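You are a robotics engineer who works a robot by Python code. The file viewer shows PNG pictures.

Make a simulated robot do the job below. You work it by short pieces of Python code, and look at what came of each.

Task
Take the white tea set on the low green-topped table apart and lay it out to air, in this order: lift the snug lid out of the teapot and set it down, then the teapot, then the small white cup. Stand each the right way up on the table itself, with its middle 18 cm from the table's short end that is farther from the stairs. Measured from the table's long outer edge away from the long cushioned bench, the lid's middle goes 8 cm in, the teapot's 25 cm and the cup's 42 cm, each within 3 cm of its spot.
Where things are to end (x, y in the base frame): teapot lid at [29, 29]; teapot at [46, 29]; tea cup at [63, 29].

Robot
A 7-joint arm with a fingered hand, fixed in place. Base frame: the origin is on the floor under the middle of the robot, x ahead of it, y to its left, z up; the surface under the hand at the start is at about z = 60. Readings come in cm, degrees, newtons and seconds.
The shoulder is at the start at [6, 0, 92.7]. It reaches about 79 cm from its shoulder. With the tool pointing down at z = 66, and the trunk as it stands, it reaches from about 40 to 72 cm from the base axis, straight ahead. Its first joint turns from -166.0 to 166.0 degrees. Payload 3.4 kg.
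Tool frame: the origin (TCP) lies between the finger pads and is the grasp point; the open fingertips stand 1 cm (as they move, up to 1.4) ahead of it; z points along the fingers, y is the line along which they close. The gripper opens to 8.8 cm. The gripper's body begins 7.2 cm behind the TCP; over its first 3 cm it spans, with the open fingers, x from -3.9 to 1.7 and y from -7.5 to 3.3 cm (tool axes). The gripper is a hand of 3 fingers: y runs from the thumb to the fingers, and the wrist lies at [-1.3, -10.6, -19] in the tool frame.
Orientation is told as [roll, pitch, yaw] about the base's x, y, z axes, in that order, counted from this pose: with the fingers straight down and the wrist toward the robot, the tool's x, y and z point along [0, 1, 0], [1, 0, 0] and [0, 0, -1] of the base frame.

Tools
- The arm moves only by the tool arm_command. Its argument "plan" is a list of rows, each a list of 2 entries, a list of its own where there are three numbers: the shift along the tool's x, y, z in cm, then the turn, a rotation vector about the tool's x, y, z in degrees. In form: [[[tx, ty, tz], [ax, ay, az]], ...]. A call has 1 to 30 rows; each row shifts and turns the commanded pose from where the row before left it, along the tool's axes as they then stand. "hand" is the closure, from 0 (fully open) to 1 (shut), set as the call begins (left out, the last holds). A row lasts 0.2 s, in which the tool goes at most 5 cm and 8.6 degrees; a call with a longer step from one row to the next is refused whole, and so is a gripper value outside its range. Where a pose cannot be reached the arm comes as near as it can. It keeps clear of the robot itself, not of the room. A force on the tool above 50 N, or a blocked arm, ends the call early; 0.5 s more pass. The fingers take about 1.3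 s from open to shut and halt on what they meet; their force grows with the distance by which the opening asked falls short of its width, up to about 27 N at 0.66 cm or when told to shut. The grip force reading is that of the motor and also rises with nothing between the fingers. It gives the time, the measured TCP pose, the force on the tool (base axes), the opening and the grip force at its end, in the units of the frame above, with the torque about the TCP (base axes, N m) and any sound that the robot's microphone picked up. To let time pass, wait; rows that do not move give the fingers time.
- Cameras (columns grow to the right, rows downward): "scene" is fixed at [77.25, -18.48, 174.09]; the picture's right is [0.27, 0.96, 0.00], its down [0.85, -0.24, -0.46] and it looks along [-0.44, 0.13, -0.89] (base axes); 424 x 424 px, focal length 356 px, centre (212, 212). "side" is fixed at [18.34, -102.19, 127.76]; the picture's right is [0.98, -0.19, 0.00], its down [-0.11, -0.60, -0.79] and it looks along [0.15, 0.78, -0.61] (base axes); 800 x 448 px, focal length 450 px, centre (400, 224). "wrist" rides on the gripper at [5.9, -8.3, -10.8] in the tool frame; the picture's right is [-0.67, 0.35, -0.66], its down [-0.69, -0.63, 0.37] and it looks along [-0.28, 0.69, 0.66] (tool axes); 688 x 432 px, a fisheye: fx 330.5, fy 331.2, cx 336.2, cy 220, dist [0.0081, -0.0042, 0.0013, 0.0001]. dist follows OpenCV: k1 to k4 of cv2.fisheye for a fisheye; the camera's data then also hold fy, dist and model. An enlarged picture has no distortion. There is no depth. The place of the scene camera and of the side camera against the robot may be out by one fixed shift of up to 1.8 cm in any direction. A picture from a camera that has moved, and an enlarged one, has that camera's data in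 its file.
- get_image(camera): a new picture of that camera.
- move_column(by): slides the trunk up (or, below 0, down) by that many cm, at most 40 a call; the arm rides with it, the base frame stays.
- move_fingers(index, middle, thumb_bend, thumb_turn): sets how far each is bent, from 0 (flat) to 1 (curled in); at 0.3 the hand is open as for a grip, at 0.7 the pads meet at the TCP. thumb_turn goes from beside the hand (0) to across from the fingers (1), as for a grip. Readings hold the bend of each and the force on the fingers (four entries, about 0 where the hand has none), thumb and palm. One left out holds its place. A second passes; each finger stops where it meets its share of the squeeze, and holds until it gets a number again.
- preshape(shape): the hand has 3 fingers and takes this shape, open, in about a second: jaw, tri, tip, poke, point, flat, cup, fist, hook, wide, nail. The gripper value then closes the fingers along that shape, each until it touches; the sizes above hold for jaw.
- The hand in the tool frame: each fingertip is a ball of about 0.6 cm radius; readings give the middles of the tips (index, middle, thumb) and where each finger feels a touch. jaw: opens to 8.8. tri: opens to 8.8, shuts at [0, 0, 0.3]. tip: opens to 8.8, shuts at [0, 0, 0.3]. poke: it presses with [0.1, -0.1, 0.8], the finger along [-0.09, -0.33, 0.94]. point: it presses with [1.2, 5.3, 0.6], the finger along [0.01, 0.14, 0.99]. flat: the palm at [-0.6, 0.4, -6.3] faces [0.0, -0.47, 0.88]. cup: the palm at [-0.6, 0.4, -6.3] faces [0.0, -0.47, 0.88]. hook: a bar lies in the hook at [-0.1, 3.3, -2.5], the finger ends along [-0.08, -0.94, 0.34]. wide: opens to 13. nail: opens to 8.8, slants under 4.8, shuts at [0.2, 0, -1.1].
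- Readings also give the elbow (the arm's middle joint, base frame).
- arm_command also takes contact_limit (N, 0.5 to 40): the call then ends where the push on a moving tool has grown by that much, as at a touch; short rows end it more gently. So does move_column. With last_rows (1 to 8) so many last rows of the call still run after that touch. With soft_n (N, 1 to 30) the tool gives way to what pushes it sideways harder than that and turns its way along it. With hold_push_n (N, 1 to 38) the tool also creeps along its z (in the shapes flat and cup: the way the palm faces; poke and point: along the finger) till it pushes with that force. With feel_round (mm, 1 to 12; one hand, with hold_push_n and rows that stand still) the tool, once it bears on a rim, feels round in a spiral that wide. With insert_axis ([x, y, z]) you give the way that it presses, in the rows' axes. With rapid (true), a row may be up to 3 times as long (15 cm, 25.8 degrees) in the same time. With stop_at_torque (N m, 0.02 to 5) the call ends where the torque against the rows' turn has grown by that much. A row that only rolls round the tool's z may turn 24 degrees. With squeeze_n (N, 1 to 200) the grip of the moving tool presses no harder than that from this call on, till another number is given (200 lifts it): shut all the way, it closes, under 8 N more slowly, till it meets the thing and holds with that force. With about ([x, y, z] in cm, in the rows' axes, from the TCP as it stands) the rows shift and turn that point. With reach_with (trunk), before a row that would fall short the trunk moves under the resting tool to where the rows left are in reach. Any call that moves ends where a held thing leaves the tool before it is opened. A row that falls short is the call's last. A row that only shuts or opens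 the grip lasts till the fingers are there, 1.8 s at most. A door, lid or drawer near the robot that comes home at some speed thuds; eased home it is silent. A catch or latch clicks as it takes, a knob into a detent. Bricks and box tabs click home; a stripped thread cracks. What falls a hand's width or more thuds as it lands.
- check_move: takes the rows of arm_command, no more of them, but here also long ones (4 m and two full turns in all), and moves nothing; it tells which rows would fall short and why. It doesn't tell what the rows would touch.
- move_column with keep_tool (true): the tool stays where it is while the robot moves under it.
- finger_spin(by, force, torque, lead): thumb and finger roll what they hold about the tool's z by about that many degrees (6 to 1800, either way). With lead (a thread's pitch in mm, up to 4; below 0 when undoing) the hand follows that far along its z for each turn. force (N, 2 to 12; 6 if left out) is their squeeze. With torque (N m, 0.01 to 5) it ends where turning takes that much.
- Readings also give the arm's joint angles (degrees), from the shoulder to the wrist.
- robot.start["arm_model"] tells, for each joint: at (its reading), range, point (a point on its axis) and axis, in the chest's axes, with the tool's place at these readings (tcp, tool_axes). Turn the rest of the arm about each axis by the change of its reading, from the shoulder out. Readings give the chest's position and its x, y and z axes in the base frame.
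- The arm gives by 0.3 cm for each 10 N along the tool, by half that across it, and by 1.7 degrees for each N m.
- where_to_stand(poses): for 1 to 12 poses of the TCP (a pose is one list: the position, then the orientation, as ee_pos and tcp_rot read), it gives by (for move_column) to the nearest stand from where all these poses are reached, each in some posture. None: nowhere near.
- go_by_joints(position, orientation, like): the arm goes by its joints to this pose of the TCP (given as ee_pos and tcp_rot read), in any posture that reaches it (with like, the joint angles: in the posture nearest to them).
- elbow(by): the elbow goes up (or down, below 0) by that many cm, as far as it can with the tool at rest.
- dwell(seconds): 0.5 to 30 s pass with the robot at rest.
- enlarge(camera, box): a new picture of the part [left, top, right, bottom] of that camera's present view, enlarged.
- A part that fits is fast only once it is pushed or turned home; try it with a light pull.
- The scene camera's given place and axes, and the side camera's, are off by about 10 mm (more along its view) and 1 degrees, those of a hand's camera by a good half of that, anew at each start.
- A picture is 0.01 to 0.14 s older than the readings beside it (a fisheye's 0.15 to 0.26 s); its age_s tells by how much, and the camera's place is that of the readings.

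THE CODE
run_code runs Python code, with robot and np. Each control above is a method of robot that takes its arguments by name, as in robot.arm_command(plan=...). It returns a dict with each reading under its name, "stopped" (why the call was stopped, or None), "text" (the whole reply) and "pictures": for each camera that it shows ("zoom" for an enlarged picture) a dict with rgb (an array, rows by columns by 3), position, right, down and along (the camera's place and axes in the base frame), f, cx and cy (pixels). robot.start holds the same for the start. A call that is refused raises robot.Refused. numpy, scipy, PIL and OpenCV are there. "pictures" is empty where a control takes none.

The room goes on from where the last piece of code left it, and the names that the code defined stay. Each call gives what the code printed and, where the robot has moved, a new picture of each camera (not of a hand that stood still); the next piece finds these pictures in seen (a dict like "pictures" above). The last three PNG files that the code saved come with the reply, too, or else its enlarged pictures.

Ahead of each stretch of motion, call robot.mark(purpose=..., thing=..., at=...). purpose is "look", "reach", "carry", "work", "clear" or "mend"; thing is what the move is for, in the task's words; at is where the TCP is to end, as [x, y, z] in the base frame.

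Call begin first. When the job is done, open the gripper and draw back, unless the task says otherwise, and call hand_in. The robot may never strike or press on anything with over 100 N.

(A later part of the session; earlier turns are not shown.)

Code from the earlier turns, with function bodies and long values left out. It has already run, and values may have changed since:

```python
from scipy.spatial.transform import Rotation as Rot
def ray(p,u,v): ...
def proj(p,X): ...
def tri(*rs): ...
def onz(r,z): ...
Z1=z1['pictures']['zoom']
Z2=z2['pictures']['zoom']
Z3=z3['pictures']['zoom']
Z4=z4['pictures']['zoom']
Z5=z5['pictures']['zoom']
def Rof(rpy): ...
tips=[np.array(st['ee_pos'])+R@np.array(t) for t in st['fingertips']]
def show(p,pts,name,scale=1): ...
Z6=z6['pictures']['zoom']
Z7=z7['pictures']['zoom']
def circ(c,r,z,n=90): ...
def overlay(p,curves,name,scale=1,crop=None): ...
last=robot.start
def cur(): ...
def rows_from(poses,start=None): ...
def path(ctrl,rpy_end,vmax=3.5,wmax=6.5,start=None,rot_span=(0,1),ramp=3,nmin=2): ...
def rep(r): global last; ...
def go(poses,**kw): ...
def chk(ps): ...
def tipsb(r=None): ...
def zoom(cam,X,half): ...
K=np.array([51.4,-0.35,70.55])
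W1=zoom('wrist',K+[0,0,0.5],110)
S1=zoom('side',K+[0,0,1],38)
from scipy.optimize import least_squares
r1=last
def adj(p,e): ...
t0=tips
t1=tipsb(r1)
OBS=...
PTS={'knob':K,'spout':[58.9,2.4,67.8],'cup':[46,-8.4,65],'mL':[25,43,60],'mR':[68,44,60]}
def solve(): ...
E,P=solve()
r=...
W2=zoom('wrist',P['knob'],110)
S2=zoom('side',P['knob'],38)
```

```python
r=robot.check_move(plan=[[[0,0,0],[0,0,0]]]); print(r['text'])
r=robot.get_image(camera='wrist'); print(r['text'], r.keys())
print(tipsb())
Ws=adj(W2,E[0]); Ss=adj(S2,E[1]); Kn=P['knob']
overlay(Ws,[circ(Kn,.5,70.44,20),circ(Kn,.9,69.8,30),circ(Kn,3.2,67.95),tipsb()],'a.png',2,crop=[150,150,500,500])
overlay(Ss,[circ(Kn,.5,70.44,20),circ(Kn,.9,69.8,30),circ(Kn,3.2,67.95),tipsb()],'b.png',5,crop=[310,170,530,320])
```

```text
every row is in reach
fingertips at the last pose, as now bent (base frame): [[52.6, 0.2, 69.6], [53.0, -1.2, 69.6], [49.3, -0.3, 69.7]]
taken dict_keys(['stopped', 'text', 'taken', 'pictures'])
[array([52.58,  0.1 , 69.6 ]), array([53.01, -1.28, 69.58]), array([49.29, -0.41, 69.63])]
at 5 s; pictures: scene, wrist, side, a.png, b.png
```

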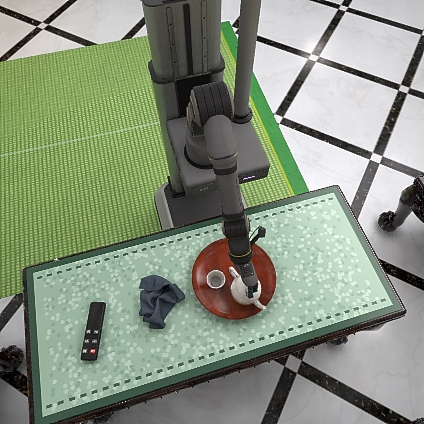

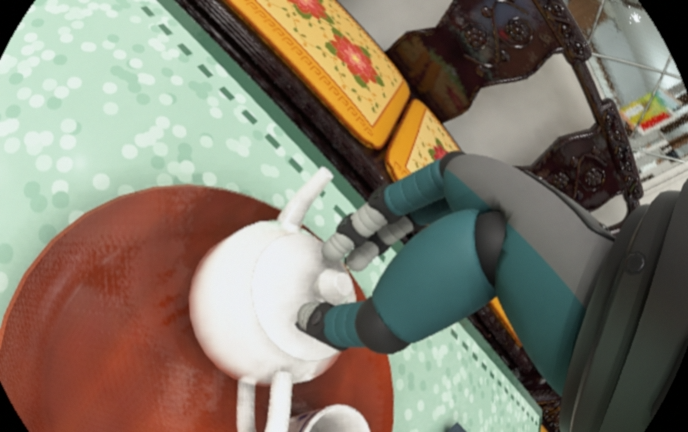

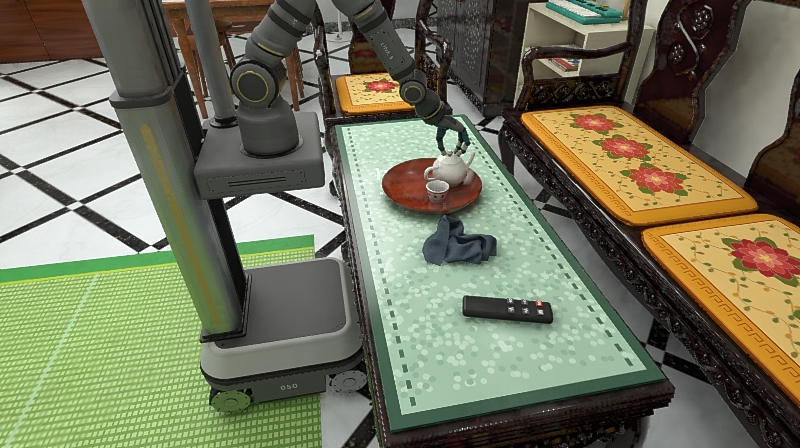

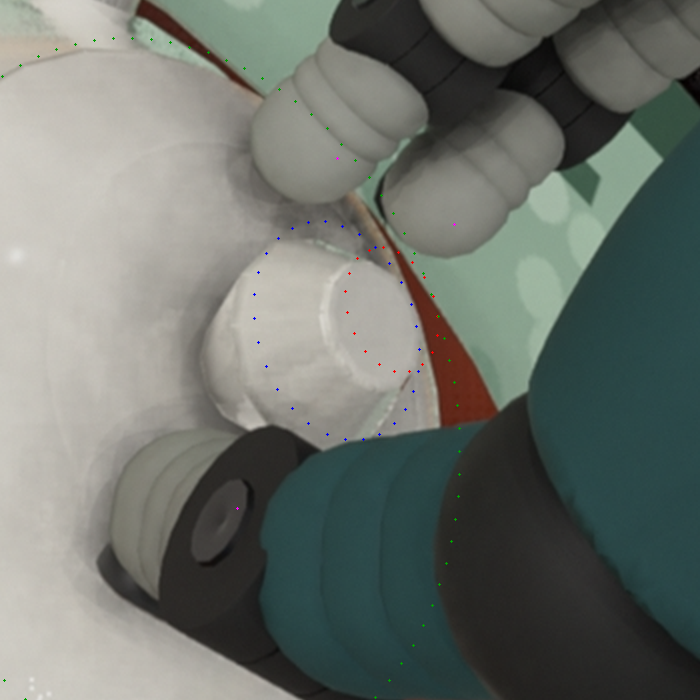

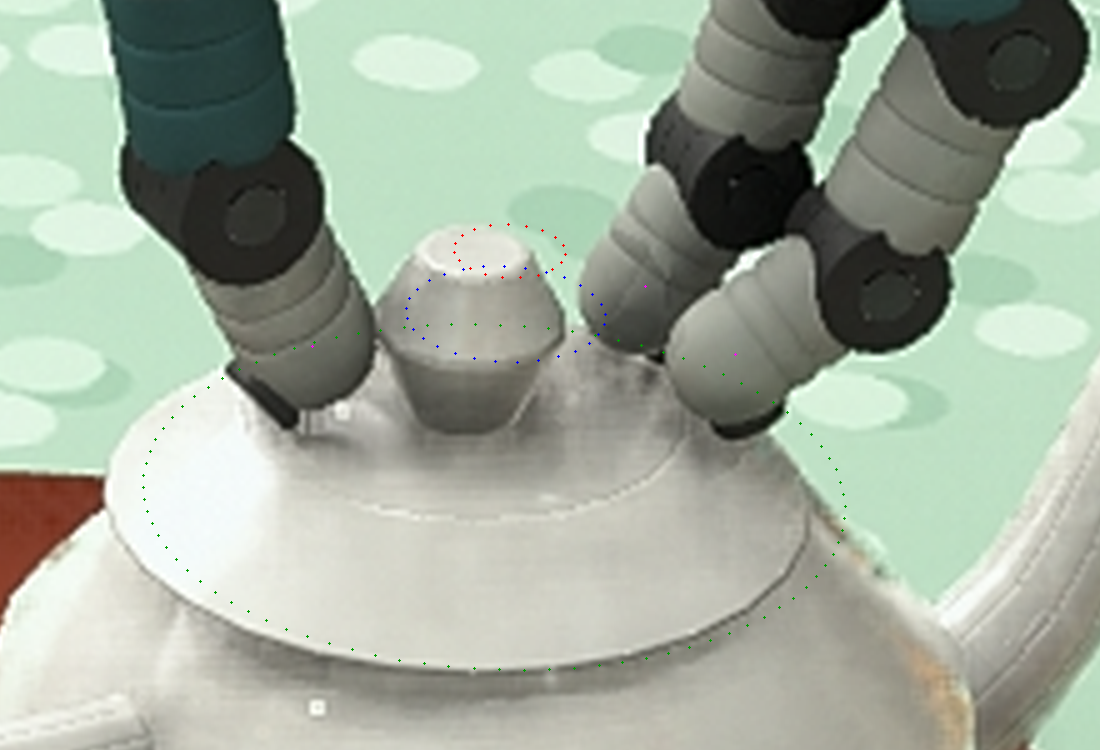

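```python
robot.mark(purpose='mend',thing='teapot lid',at=[50.85,-0.3,70.05])
r=go([(np.array([51.0,-0.34,70.0]),Rof((0,0,0))),(np.array([50.85,-0.3,70.05]),Rof((0,0,0)))],hand=0.64)
r=rep(robot.arm_command(plan=[[[0,0,0],[0,0,0]]],hand=1.0,squeeze_n=12))
W3=zoom('wrist',P['knob'],70); S3=zoom('side',P['knob'],20)
```

```text
clock: 6.5
ee_pos: [50.74, -0.15, 70.1]
tcp_rot: [-0.2, 0.0, -0.4]
wrist_force: [0.9, 0.3, -0.3]
torque: [0.02, 0.0, 0.01]
opening: 3.01
grip_force: 0.0
shape: jaw
bend: [0.56, 0.56, 0.57, 1.0]
finger forces: [0.1, 0.0, 0.0, 0.1, 0.0, 0.0]
fingertips: [[0.49, 2.23, 0.34], [-0.91, 2.18, 0.28], [-0.04, -2.26, 0.32]]
joint angles: [9.1, 28.4, 7.3, 120.8, 12.8, -6.3, -16.8]
elbow: [21.46, -1.76, 113.84]
joints allow a turn about the tool's z of: [190.0, -200.0]
trunk travel left (down, up): [-40.0, 19.0]
chest position: [0.03, 0.09, 92.57]
chest axes: [[1.0, 0.0, -0.0004], [0.0, 1.0, -0.0005], [0.0004, 0.0005, 1.0]]
clock: 7.9
ee_pos: [50.76, -0.18, 70.06]
tcp_rot: [-0.2, 0.0, -0.4]
wrist_force: [0.4, -0.1, -0.4]
mean force: [0.09, -0.18, 0.04]
torque: [0.0, 0.0, 0.02]
opening: 1.0
grip_force: 11.8
shape: jaw
bend: [0.66, 0.64, 0.66, 1.0]
finger forces: [6.1, 2.8, 0.0, 0.1, 8.4, 0.0]
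fingertips: [[0.52, 1.02, 0.42], [-0.81, 1.3, 0.29], [0.06, -1.1, 0.18]]
touch: [[0.3, 0.86, 0.28], [-0.72, 1.01, 0.3], [-0.09, -0.68, 0.17]]
joint angles: [9.2, 28.5, 7.4, 120.8, 12.8, -6.3, -16.8]
elbow: [21.46, -1.76, 113.84]
joints allow a turn about the tool's z of: [190.0, -200.0]
trunk travel left (down, up): [-40.0, 19.0]
chest position: [0.03, 0.08, 92.57]
chest axes: [[1.0, 0.0, -0.0004], [0.0, 1.0, -0.0005], [0.0004, 0.0005, 1.0]]
at 8 s; pictures: scene, wrist, side, 031_zoom.png, 033_zoom.png
```

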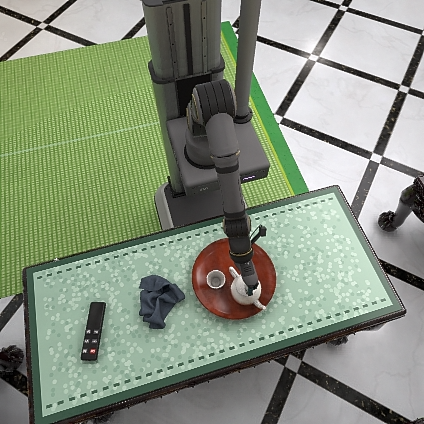

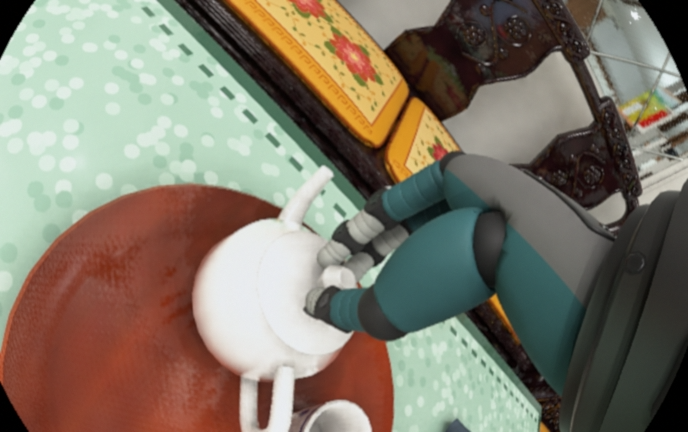

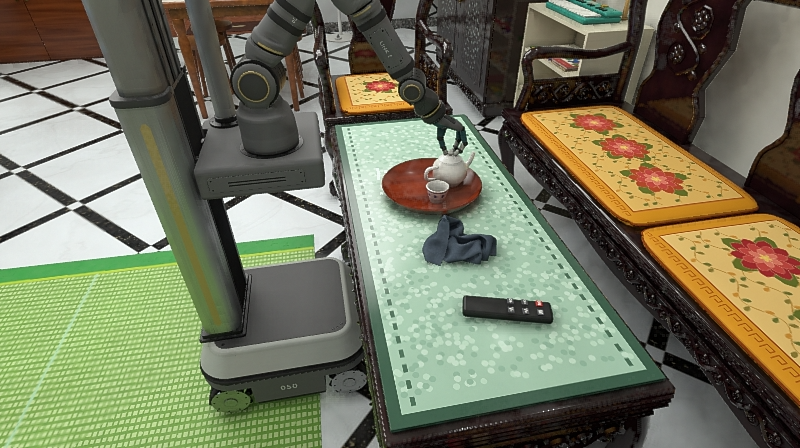

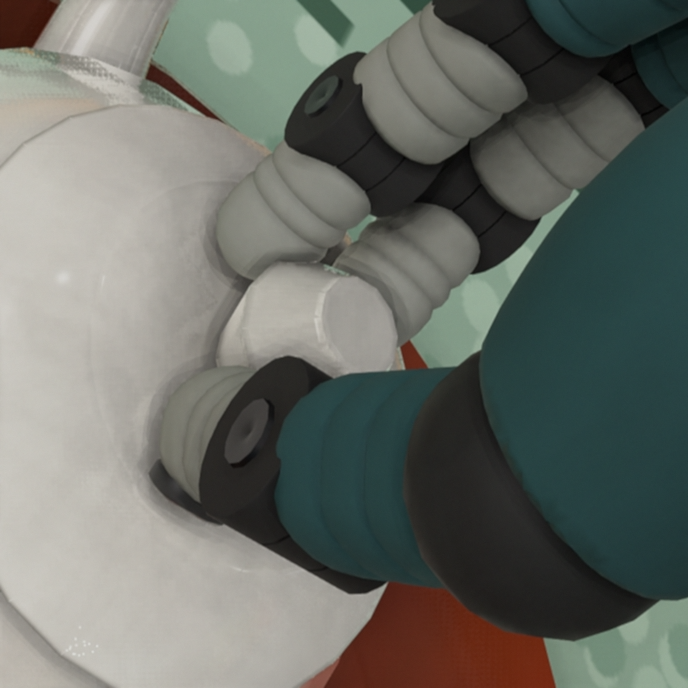

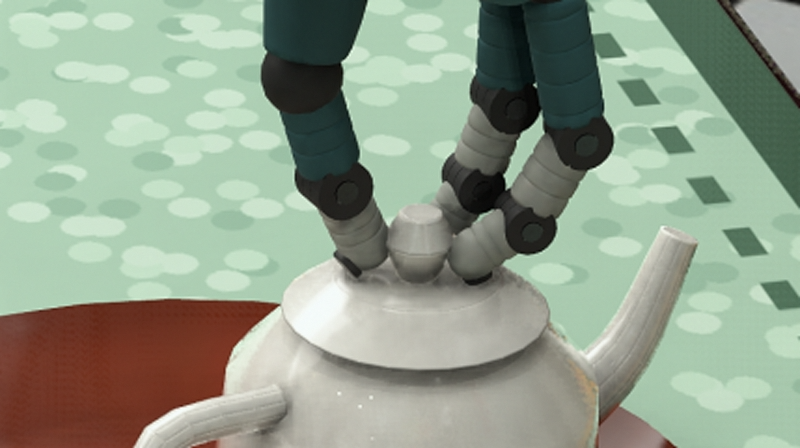

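```python
robot.mark(purpose='work',thing='teapot lid',at=[50.8,-0.2,72.1])
r=rep(robot.arm_command(plan=[[[0,0,-d],[0,0,0]] for d in (0.15,0.25,0.3,0.4,0.45,0.45)]+[[[0,0,0],[0,0,0]]]*2))
S4=zoom('side',P['knob']+[0,0,-3],36); W4=zoom('wrist',P['knob'],120)
```

```text
clock: 9.9
ee_pos: [50.93, -0.15, 72.0]
tcp_rot: [-0.2, 0.0, -0.4]
wrist_force: [-0.3, -0.2, -0.2]
mean force: [0.16, -0.22, -0.37]
torque: [0.01, -0.02, 0.04]
opening: 0.95
grip_force: 8.2
shape: jaw
bend: [0.71, 0.63, 0.66, 1.0]
finger forces: [3.3, 8.6, 0.0, 0.0, 8.1, 0.0]
fingertips: [[0.51, 0.46, 0.15], [-0.89, 1.36, 0.29], [0.02, -0.94, 0.16]]
touch: [[0.5, 0.54, 0.04], [-0.71, 1.11, 0.32], [0.06, -0.5, 0.24]]
joint angles: [8.1, 25.0, 6.1, 121.2, 13.4, -3.2, -16.7]
elbow: [20.25, -1.66, 114.8]
joints allow a turn about the tool's z of: [0.0, -200.0]
trunk travel left (down, up): [-40.0, 19.0]
chest position: [0.03, 0.08, 92.57]
chest axes: [[1.0, 0.0, -0.0004], [0.0, 1.0, -0.0005], [0.0004, 0.0005, 1.0]]
at 10 s; pictures: scene, wrist, side, 037_zoom.png, 039_zoom.png
```

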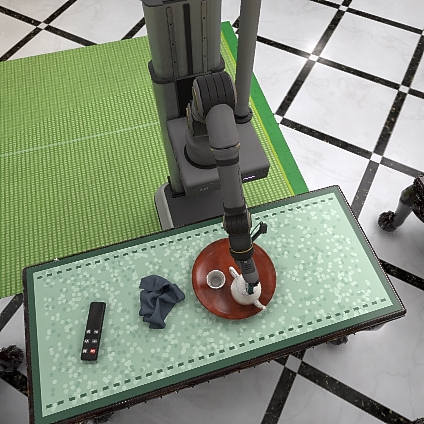

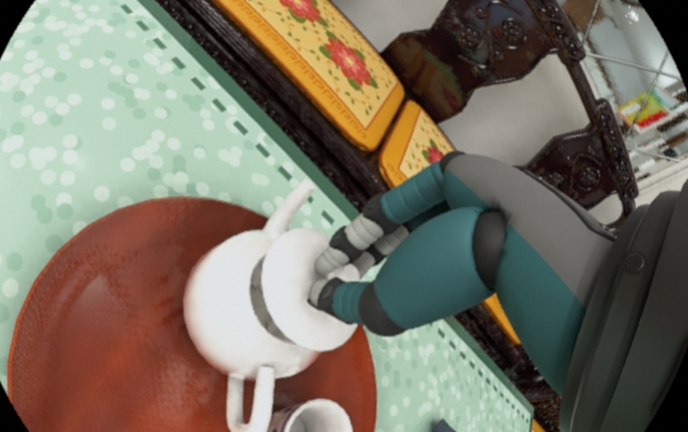

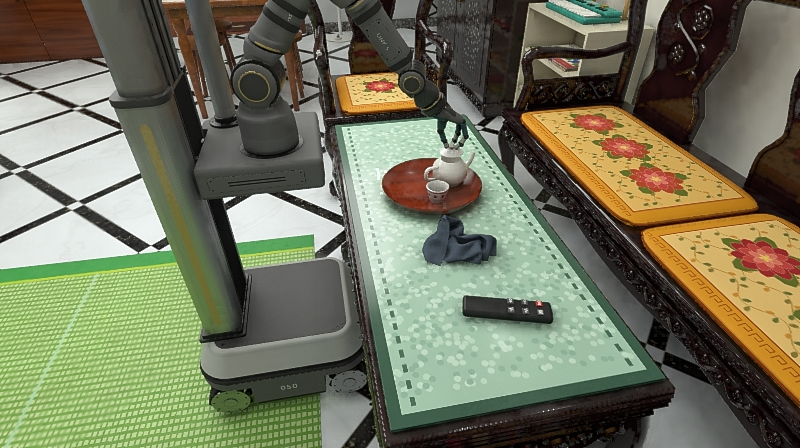

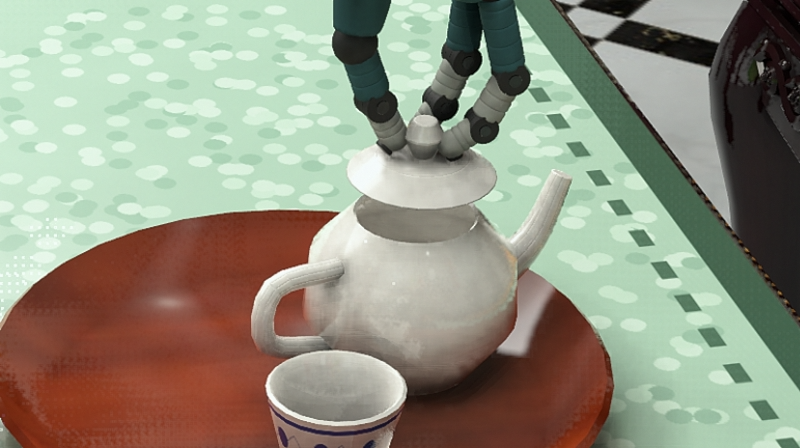

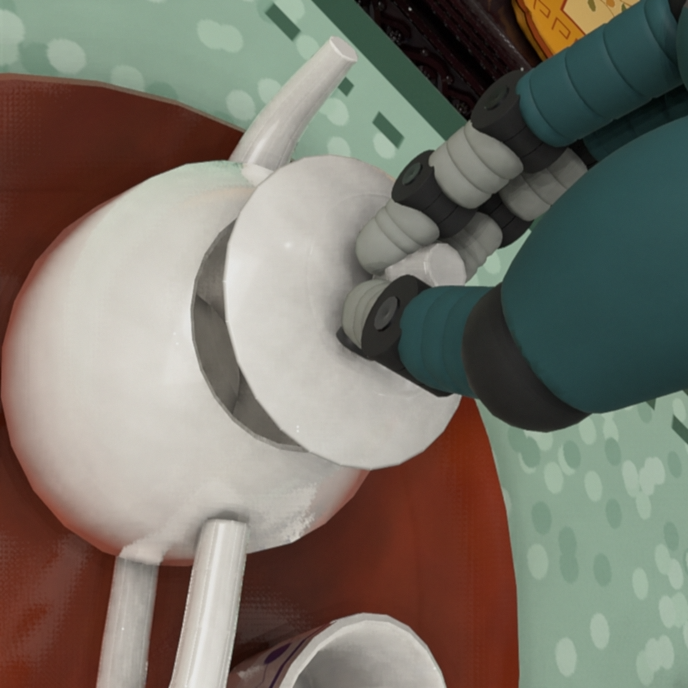

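```python
S5=zoom('side',np.array([51,-.4,71.5]),18); W5=zoom('wrist',np.array([51,-.4,71.0]),80); C5=zoom('scene',np.array([51,-.4,70.0]),22)
print(tipsb())
overlay(adj(S5,E[1]),[tipsb()],'a.png',1.5)
overlay(adj(W5,E[0]),[tipsb()],'b.png',1.5)
overlay(adj(C5,E[2]),[tipsb()],'c.png',2)
```

```text
[array([51.39,  0.36, 71.85]), array([52.28, -1.05, 71.71]), array([49.99, -0.12, 71.84])]
at 10 s; pictures: a.png, b.png, c.png
```

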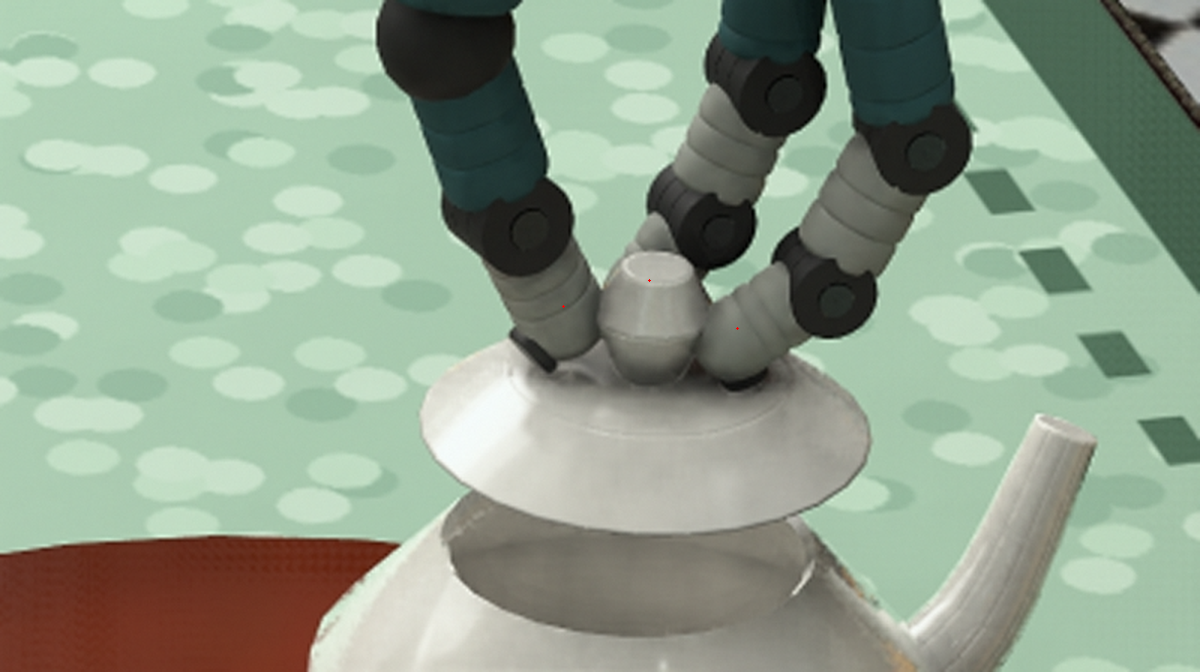

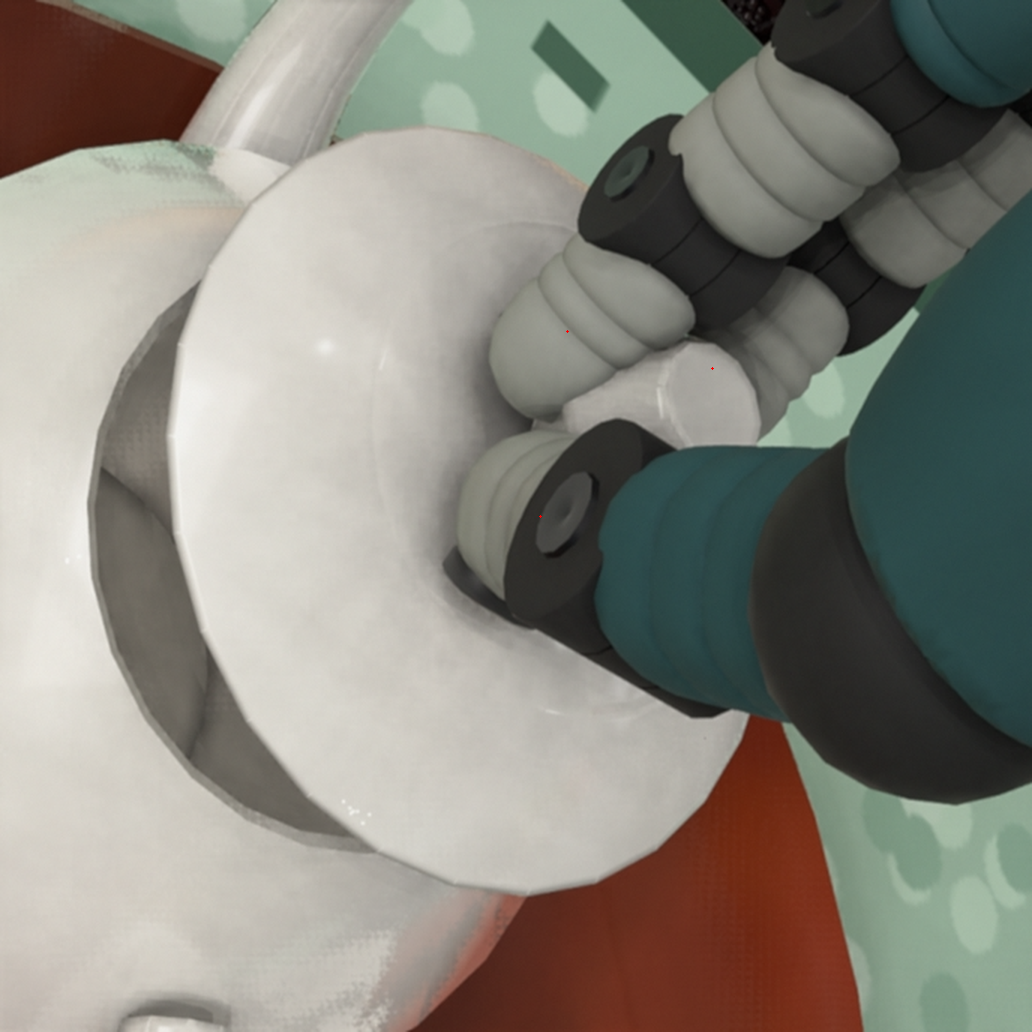

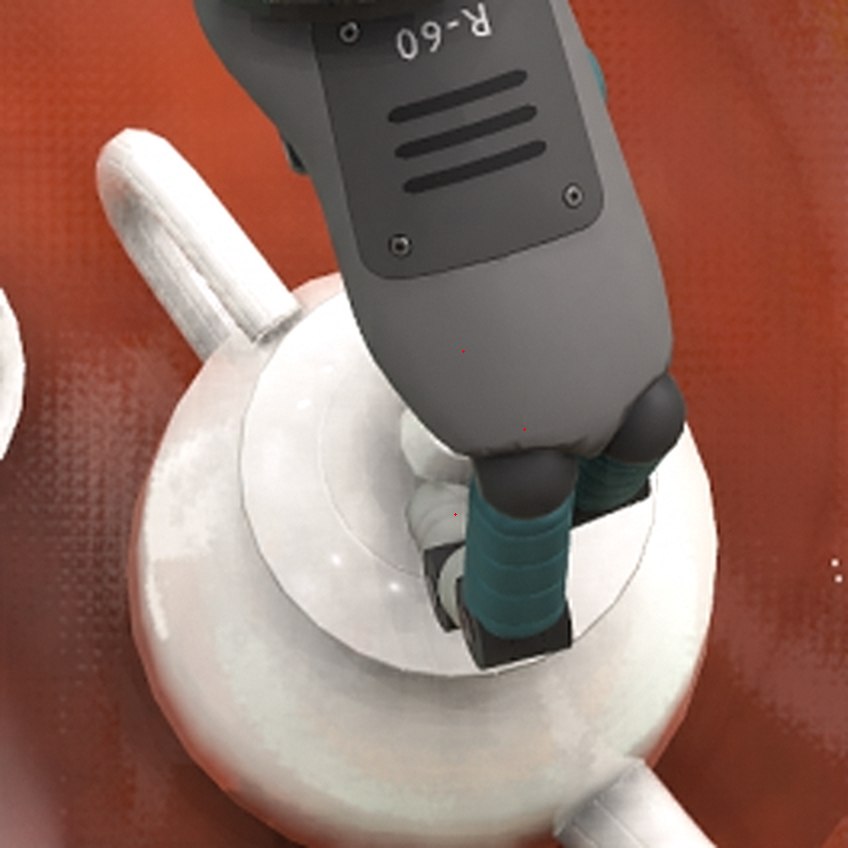

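```python
ps=path([(50.6,0.5,74.0),(40,16,73),(28.5,29.25,68.5),(28.5,29.25,64.0)],(0,0,45),vmax=3.0,wmax=5,ramp=4,rot_span=(0.03,0.9))
print(np.array([p for p,_ in ps]))
c=robot.check_move(plan=rows_from(ps)); print(c['text'])
if 'every row is in reach' in c['text']:
    robot.mark(purpose='carry',thing='teapot lid',at=[28.5,29.25,62.2])
    r=go(ps)
    S6=zoom('side',np.array([29,29,62]),25); W6=zoom('wrist',np.array([29,29,62.0]),120)
```

```text
[[50.7   0.23 72.57]
 [49.98  1.34 73.15]
 [48.78  3.13 73.49]
 [47.15  5.55 73.6 ]
 [45.5   7.95 73.52]
 [43.84 10.34 73.33]
 [42.15 12.7  73.06]
 [40.42 15.02 72.69]
 [38.66 17.3  72.24]
 [36.86 19.53 71.69]
 [35.04 21.71 71.05]
 [33.19 23.84 70.29]
 [31.41 25.9  69.26]
 [29.78 27.77 67.75]
 [28.85 28.84 66.09]
 [28.54 29.21 64.73]
 [28.5  29.25 64.  ]]
every row is in reach
fingertips at the last pose, as now bent (base frame): [[28.3, 29.8, 64.0], [29.9, 29.5, 63.9], [27.7, 28.5, 64.0]]
clock: 14.5
ee_pos: [28.24, 29.26, 64.14]
tcp_rot: [0.4, -0.1, 45.3]
wrist_force: [0.0, -0.3, -1.1]
torque: [0.0, -0.03, 0.0]
opening: 0.87
grip_force: 7.9
shape: jaw
bend: [0.7, 0.64, 0.67, 1.0]
finger forces: [1.0, 8.3, 0.0, 0.0, 7.7, 0.0]
fingertips: [[0.49, 0.59, 0.29], [-1.02, 1.34, 0.26], [0.02, -0.94, 0.16]]
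touch: [[0.43, 0.72, 0.23], [-0.9, 1.11, 0.29], [0.03, -0.63, 0.24]]
joint angles: [-28.0, 34.4, 23.4, 137.2, 23.5, -29.6, -26.6]
elbow: [20.31, 9.34, 112.47]
joints allow a turn about the tool's z of: [340.0, -230.0]
trunk travel left (down, up): [-40.0, 19.0]
chest position: [0.0, 0.13, 92.54]
chest axes: [[1.0, 0.0, -0.0001], [0.0, 1.0, -0.0009], [0.0001, 0.0009, 1.0]]
at 14 s; pictures: scene, wrist, side, 050_zoom.png, 052_zoom.png
```

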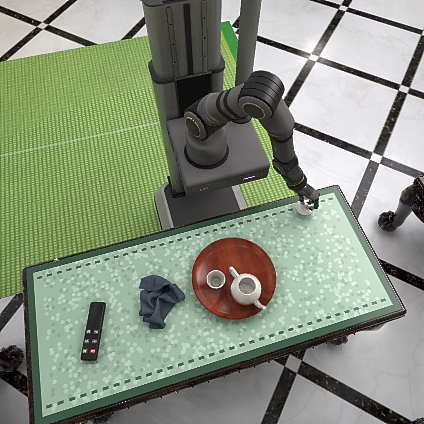

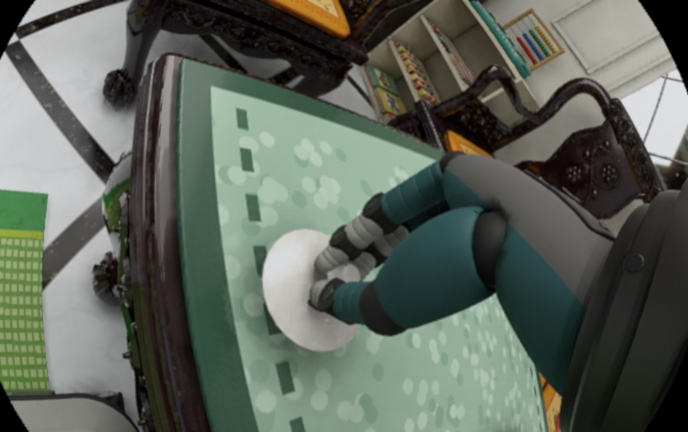

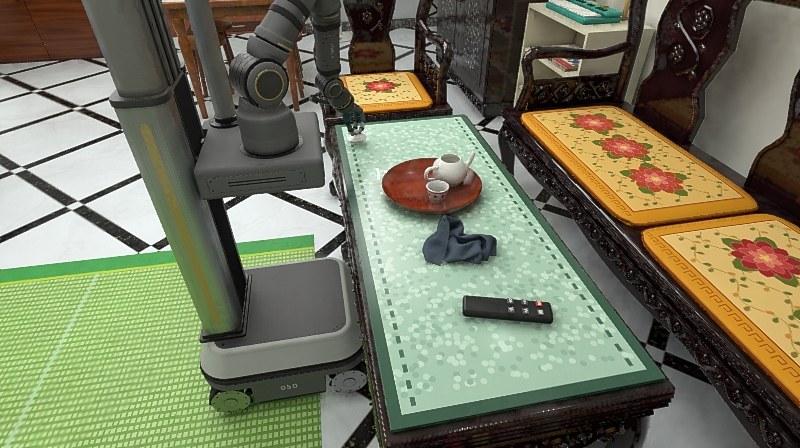

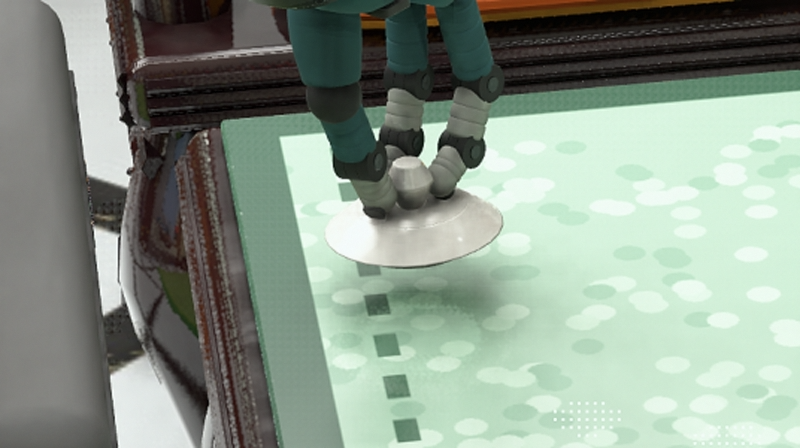

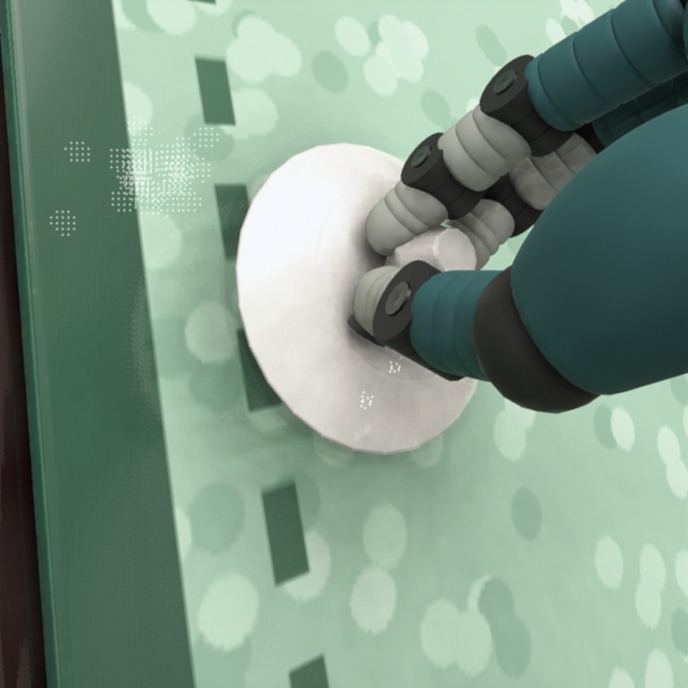

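```python
Wf=robot.get_image(camera='wrist')['pictures']['wrist']; Wa=adj(Wf,E[0])
print(tri(ray(Wa,211,87),ray(adj(Z3,E[2]),184,58),ray(adj(Z4,E[1]),97,167)))
for uv in [(211,87),(183,58),(165,54),(130,250),(137,250),(177,250),(220,250),(300,92)]: print(uv,onz(ray(Wa,*uv),59.6))
robot.mark(purpose='carry',thing='teapot lid',at=[28.6,29.2,61.8])
p,R=cur()
ps=[(np.array([28.24+0.36*min(1,(i+1)/3),29.25,z]),Rof((0,0,45))) for i,z in enumerate([63.7,63.2,62.8,62.5,62.25,62.0,61.8,61.6,61.4,61.2])]
r=go(ps,contact_limit=1.5)
S7=zoom('side',np.array([29,29,61]),22); W7=zoom('wrist',np.array([29,29,61.0]),120)
```

```text
(array([25.08, 42.83, 59.83]), [0.25, 0.11, 0.26])
(211, 87) [25.47 43.22 59.6 ]
(183, 58) [23.33 45.39 59.6 ]
(165, 54) [21.99 45.34 59.6 ]
(130, 250) [20.48 31.95 59.6 ]
(137, 250) [20.83 31.96 59.6 ]
(177, 250) [22.86 31.98 59.6 ]
(220, 250) [25.22 31.98 59.6 ]
(300, 92) [33.6  45.54 59.6 ]
clock: 16.3
ee_pos: [28.78, 29.11, 62.56]
tcp_rot: [-0.1, -0.3, 44.8]
wrist_force: [0.1, -0.2, -0.3]
torque: [0.01, 0.02, -0.02]
opening: 0.79
grip_force: 8.5
shape: jaw
bend: [0.7, 0.63, 0.67, 1.0]
finger forces: [2.1, 8.8, 0.1, 0.0, 8.5, 0.0]
fingertips: [[0.34, 0.56, 0.36], [-1.02, 1.43, 0.29], [-0.05, -0.85, 0.27]]
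touch: [[0.47, 0.64, 0.09], [-0.85, 1.14, 0.25], [-0.08, -0.66, 0.28]]
joint angles: [-28.4, 38.9, 22.3, 135.5, 22.2, -32.5, -26.5]
elbow: [22.17, 10.27, 110.7]
joints allow a turn about the tool's z of: [340.0, -230.0]
trunk travel left (down, up): [-40.0, 19.0]
chest position: [0.01, 0.13, 92.54]
chest axes: [[1.0, 0.0, -0.0002], [0.0, 1.0, -0.001], [0.0002, 0.001, 1.0]]
stopped in row 7: the force on the tool changed by as much as was asked; the commanded pose now lies on the row's line, as far along as the tool got
at 16 s; pictures: scene, wrist, side, 057_zoom.png, 059_zoom.png
```

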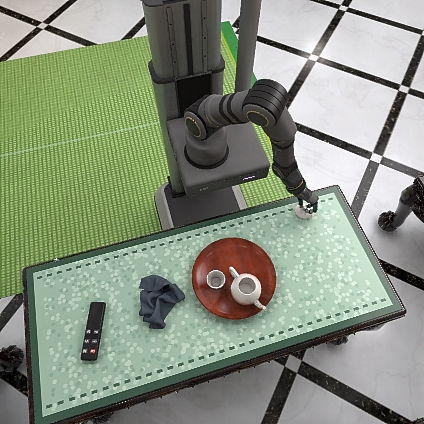

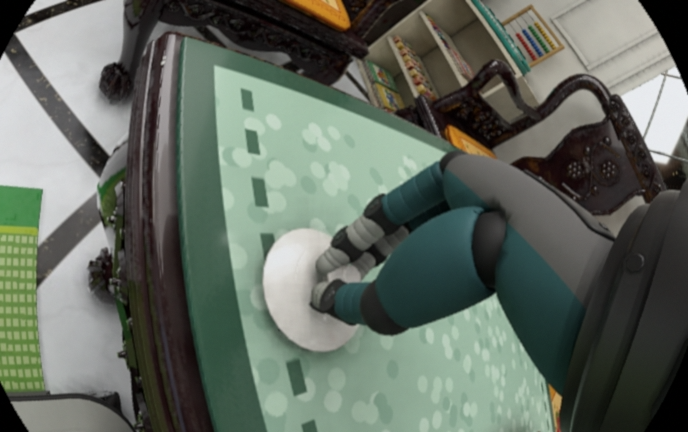

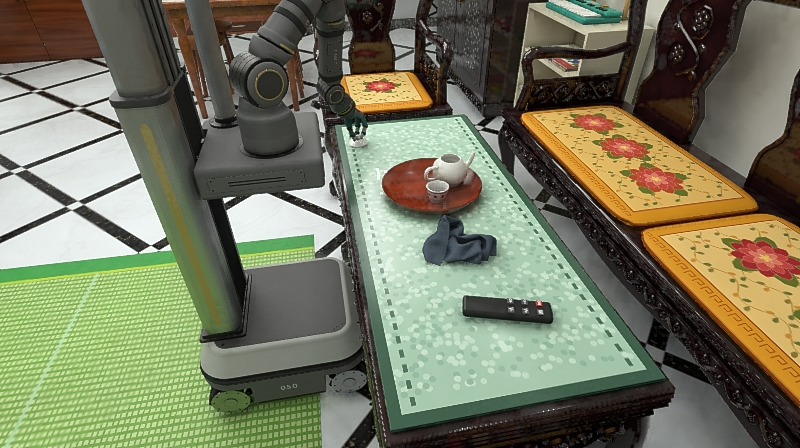

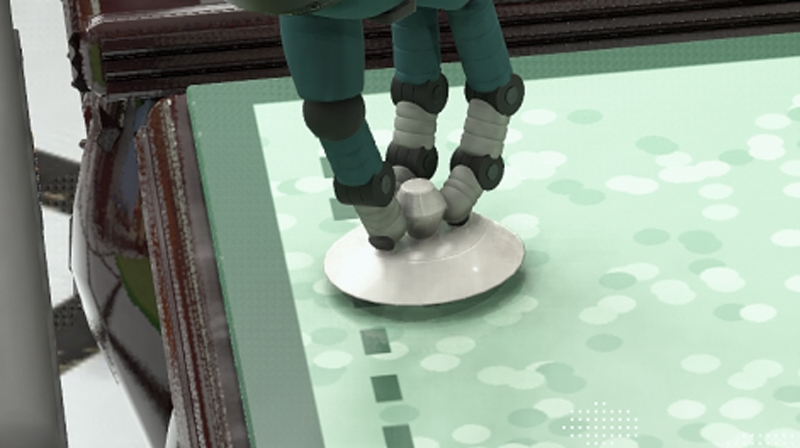

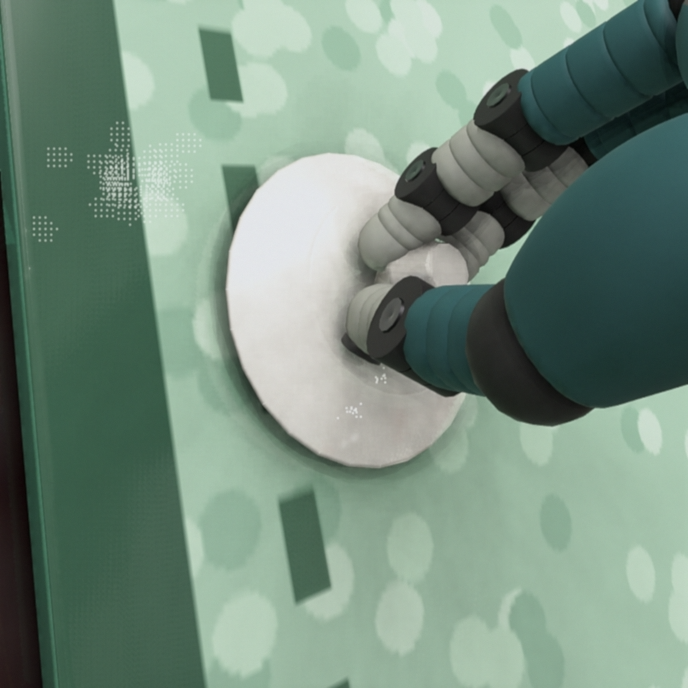

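```python
r=rep(robot.arm_command(plan=[[[0,0,0.15],[0,0,0]],[[0,0,0],[0,0,0]],[[0,0,0],[0,0,0]]]))
robot.mark(purpose='clear',thing='teapot lid',at=[28.8,29.1,63.0])
r=rep(robot.arm_command(plan=[[[0,0,0],[0,0,0]],[[0,0,0],[0,0,0]],[[0,0,-0.2],[0,0,0]],[[0,0,-0.4],[0,0,0]]],hand=0.35))
r=rep(robot.preshape(shape='wide'))
Z9=robot.enlarge(camera='scene',box=[200,250,280,330])['pictures']['zoom']
Z10=robot.enlarge(camera='side',box=[410,135,490,215])['pictures']['zoom']
S8=zoom('side',np.array([29,29,61]),25)
```

```text
clock: 17.5
ee_pos: [28.84, 29.07, 62.61]
tcp_rot: [-0.1, -0.3, 44.8]
wrist_force: [0.4, 0.2, 4.3]
mean force: [-0.07, -0.77, 3.67]
torque: [-0.02, 0.05, -0.01]
opening: 0.92
grip_force: 11.9
shape: jaw
bend: [0.71, 0.63, 0.66, 1.0]
finger forces: [2.5, 11.9, 0.1, 0.0, 14.9, 0.1]
fingertips: [[0.48, 0.48, 0.21], [-1.02, 1.43, 0.29], [-0.05, -0.85, 0.27]]
touch: [[0.41, 0.54, -0.02], [-0.78, 1.15, 0.34], [-0.17, -0.83, 0.45]]
joint angles: [-28.5, 39.2, 22.2, 135.2, 22.3, -32.4, -26.6]
elbow: [21.88, 10.3, 111.02]
joints allow a turn about the tool's z of: [340.0, -230.0]
trunk travel left (down, up): [-40.0, 19.0]
chest position: [-0.01, 0.11, 92.54]
chest axes: [[1.0, 0.0, 0.0], [0.0, 1.0, -0.0008], [0.0, 0.0008, 1.0]]
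clock: 19.9
ee_pos: [28.77, 29.19, 62.96]
tcp_rot: [-0.1, -0.3, 44.8]
wrist_force: [-0.4, 0.0, 0.4]
torque: [-0.02, 0.05, 0.04]
opening: 5.63
grip_force: 0.0
shape: jaw
bend: [0.44, 0.44, 0.46, 1.0]
finger forces: [0.1, 0.1, 0.0, 0.0, 0.0, 0.0]
fingertips: [[0.5, 3.47, 0.38], [-0.92, 3.53, 0.28], [-0.04, -3.61, 0.26]]
joint angles: [-28.5, 37.8, 22.4, 135.8, 22.7, -31.8, -26.6]
elbow: [21.37, 10.09, 111.46]
joints allow a turn about the tool's z of: [340.0, -230.0]
trunk travel left (down, up): [-40.0, 19.0]
chest position: [0.01, 0.13, 92.54]
chest axes: [[1.0, 0.0, -0.0002], [0.0, 1.0, -0.001], [0.0002, 0.001, 1.0]]
clock: 20.8
ee_pos: [28.78, 29.22, 62.96]
tcp_rot: [-0.1, -0.3, 44.8]
wrist_force: [-0.8, 0.3, 1.0]
torque: [0.03, 0.0, 0.0]
opening: 12.93
grip_force: 0.0
shape: wide
bend: [0.14, 0.16, 0.0, 1.0]
finger forces: [0.1, 0.1, 0.0, 0.1, 0.0, 0.0]
fingertips: [[0.45, 6.91, -1.24], [-0.88, 6.99, -0.99], [-0.12, -6.97, -1.06]]
joint angles: [-28.5, 37.8, 22.4, 135.8, 22.8, -31.8, -26.6]
elbow: [21.37, 10.09, 111.46]
trunk travel left (down, up): [-40.0, 19.0]
chest position: [0.01, 0.13, 92.54]
chest axes: [[1.0, 0.0, -0.0002], [0.0, 1.0, -0.001], [0.0002, 0.001, 1.0]]
at 21 s; pictures: scene, wrist, side, 064_zoom.png, 065_zoom.png, 067_zoom.png
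```

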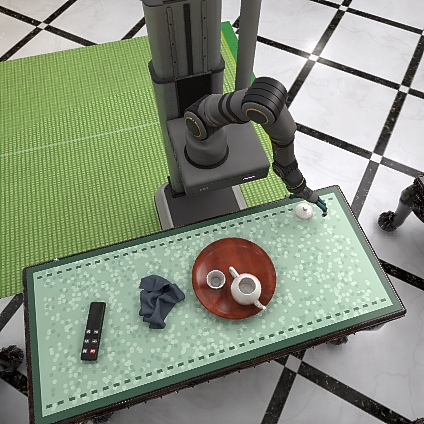

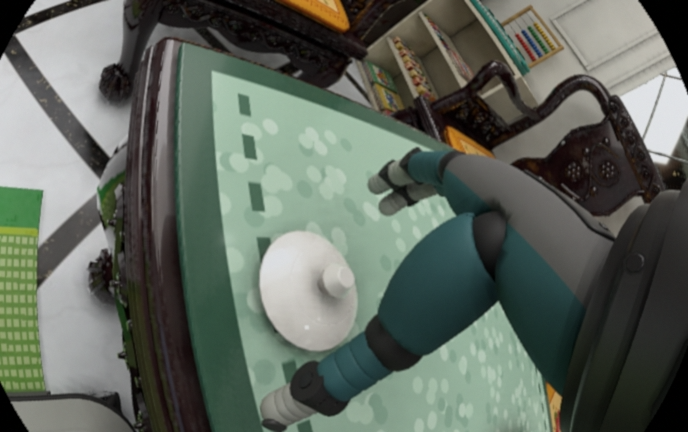

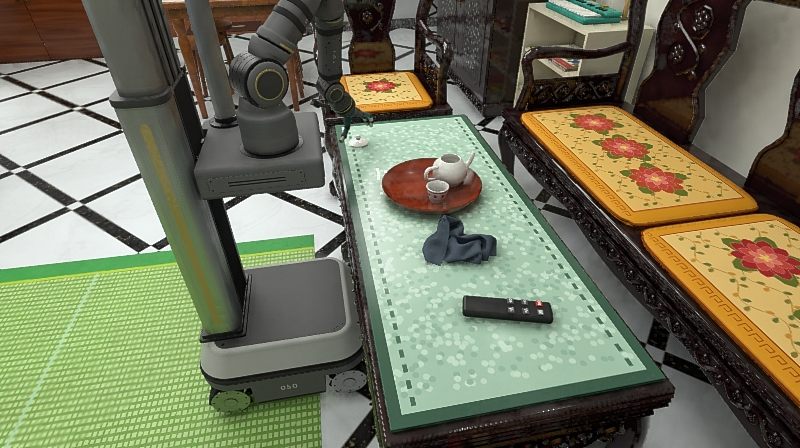

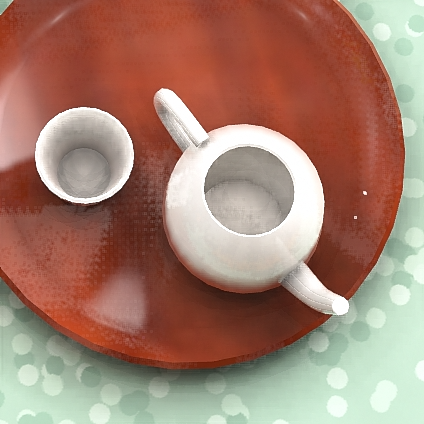

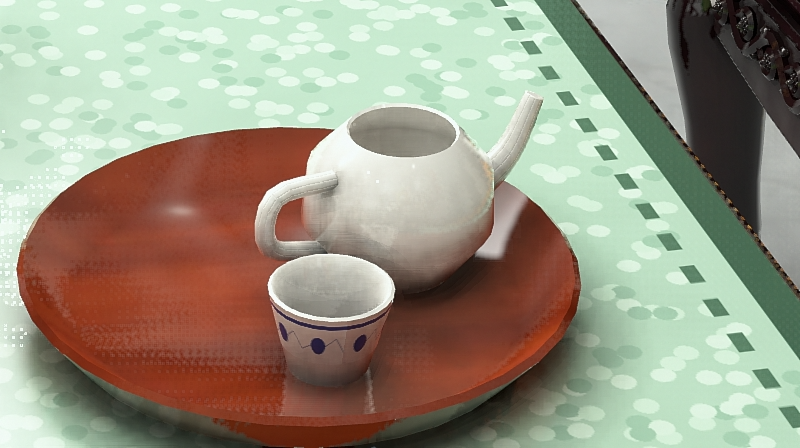

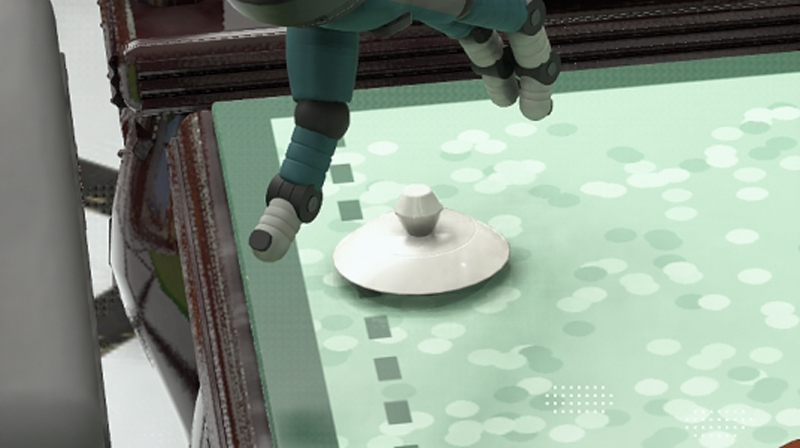

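```python
Wl=zoom('wrist',np.array([29.3,28.9,62.5]),80)
A9=adj(Z9,E[2]);A10=adj(Z10,E[1])
print('lid knob',onz(ray(adj(S8,E[1]),417,191),63.1))
pc=tri(ray(A9,249,190),ray(A10,403,130)); print('pot rim centre',pc)
pc=P['knob']
prof=[(2.75,67.85),(3.9,66.3),(4.5,65.0),(4.7,63.7),(4.3,62.4),(2.8,60.6)]
overlay(A10,[circ(pc,r_,z_) for r_,z_ in prof],'a.png',4,crop=[240,70,560,320])
overlay(A9,[circ(pc,r_,z_) for r_,z_ in prof],'b.png',3,crop=[120,70,380,330])
overlay(adj(W1,E[0]),[circ(pc,r_,z_) for r_,z_ in prof],'c.png',1.3)
```

```text
lid knob [29.07 28.37 63.1 ]
pot rim centre (array([51.08, -0.51, 68.08]), [0.01, 0.01])
at 21 s; pictures: a.png, b.png, c.png
```

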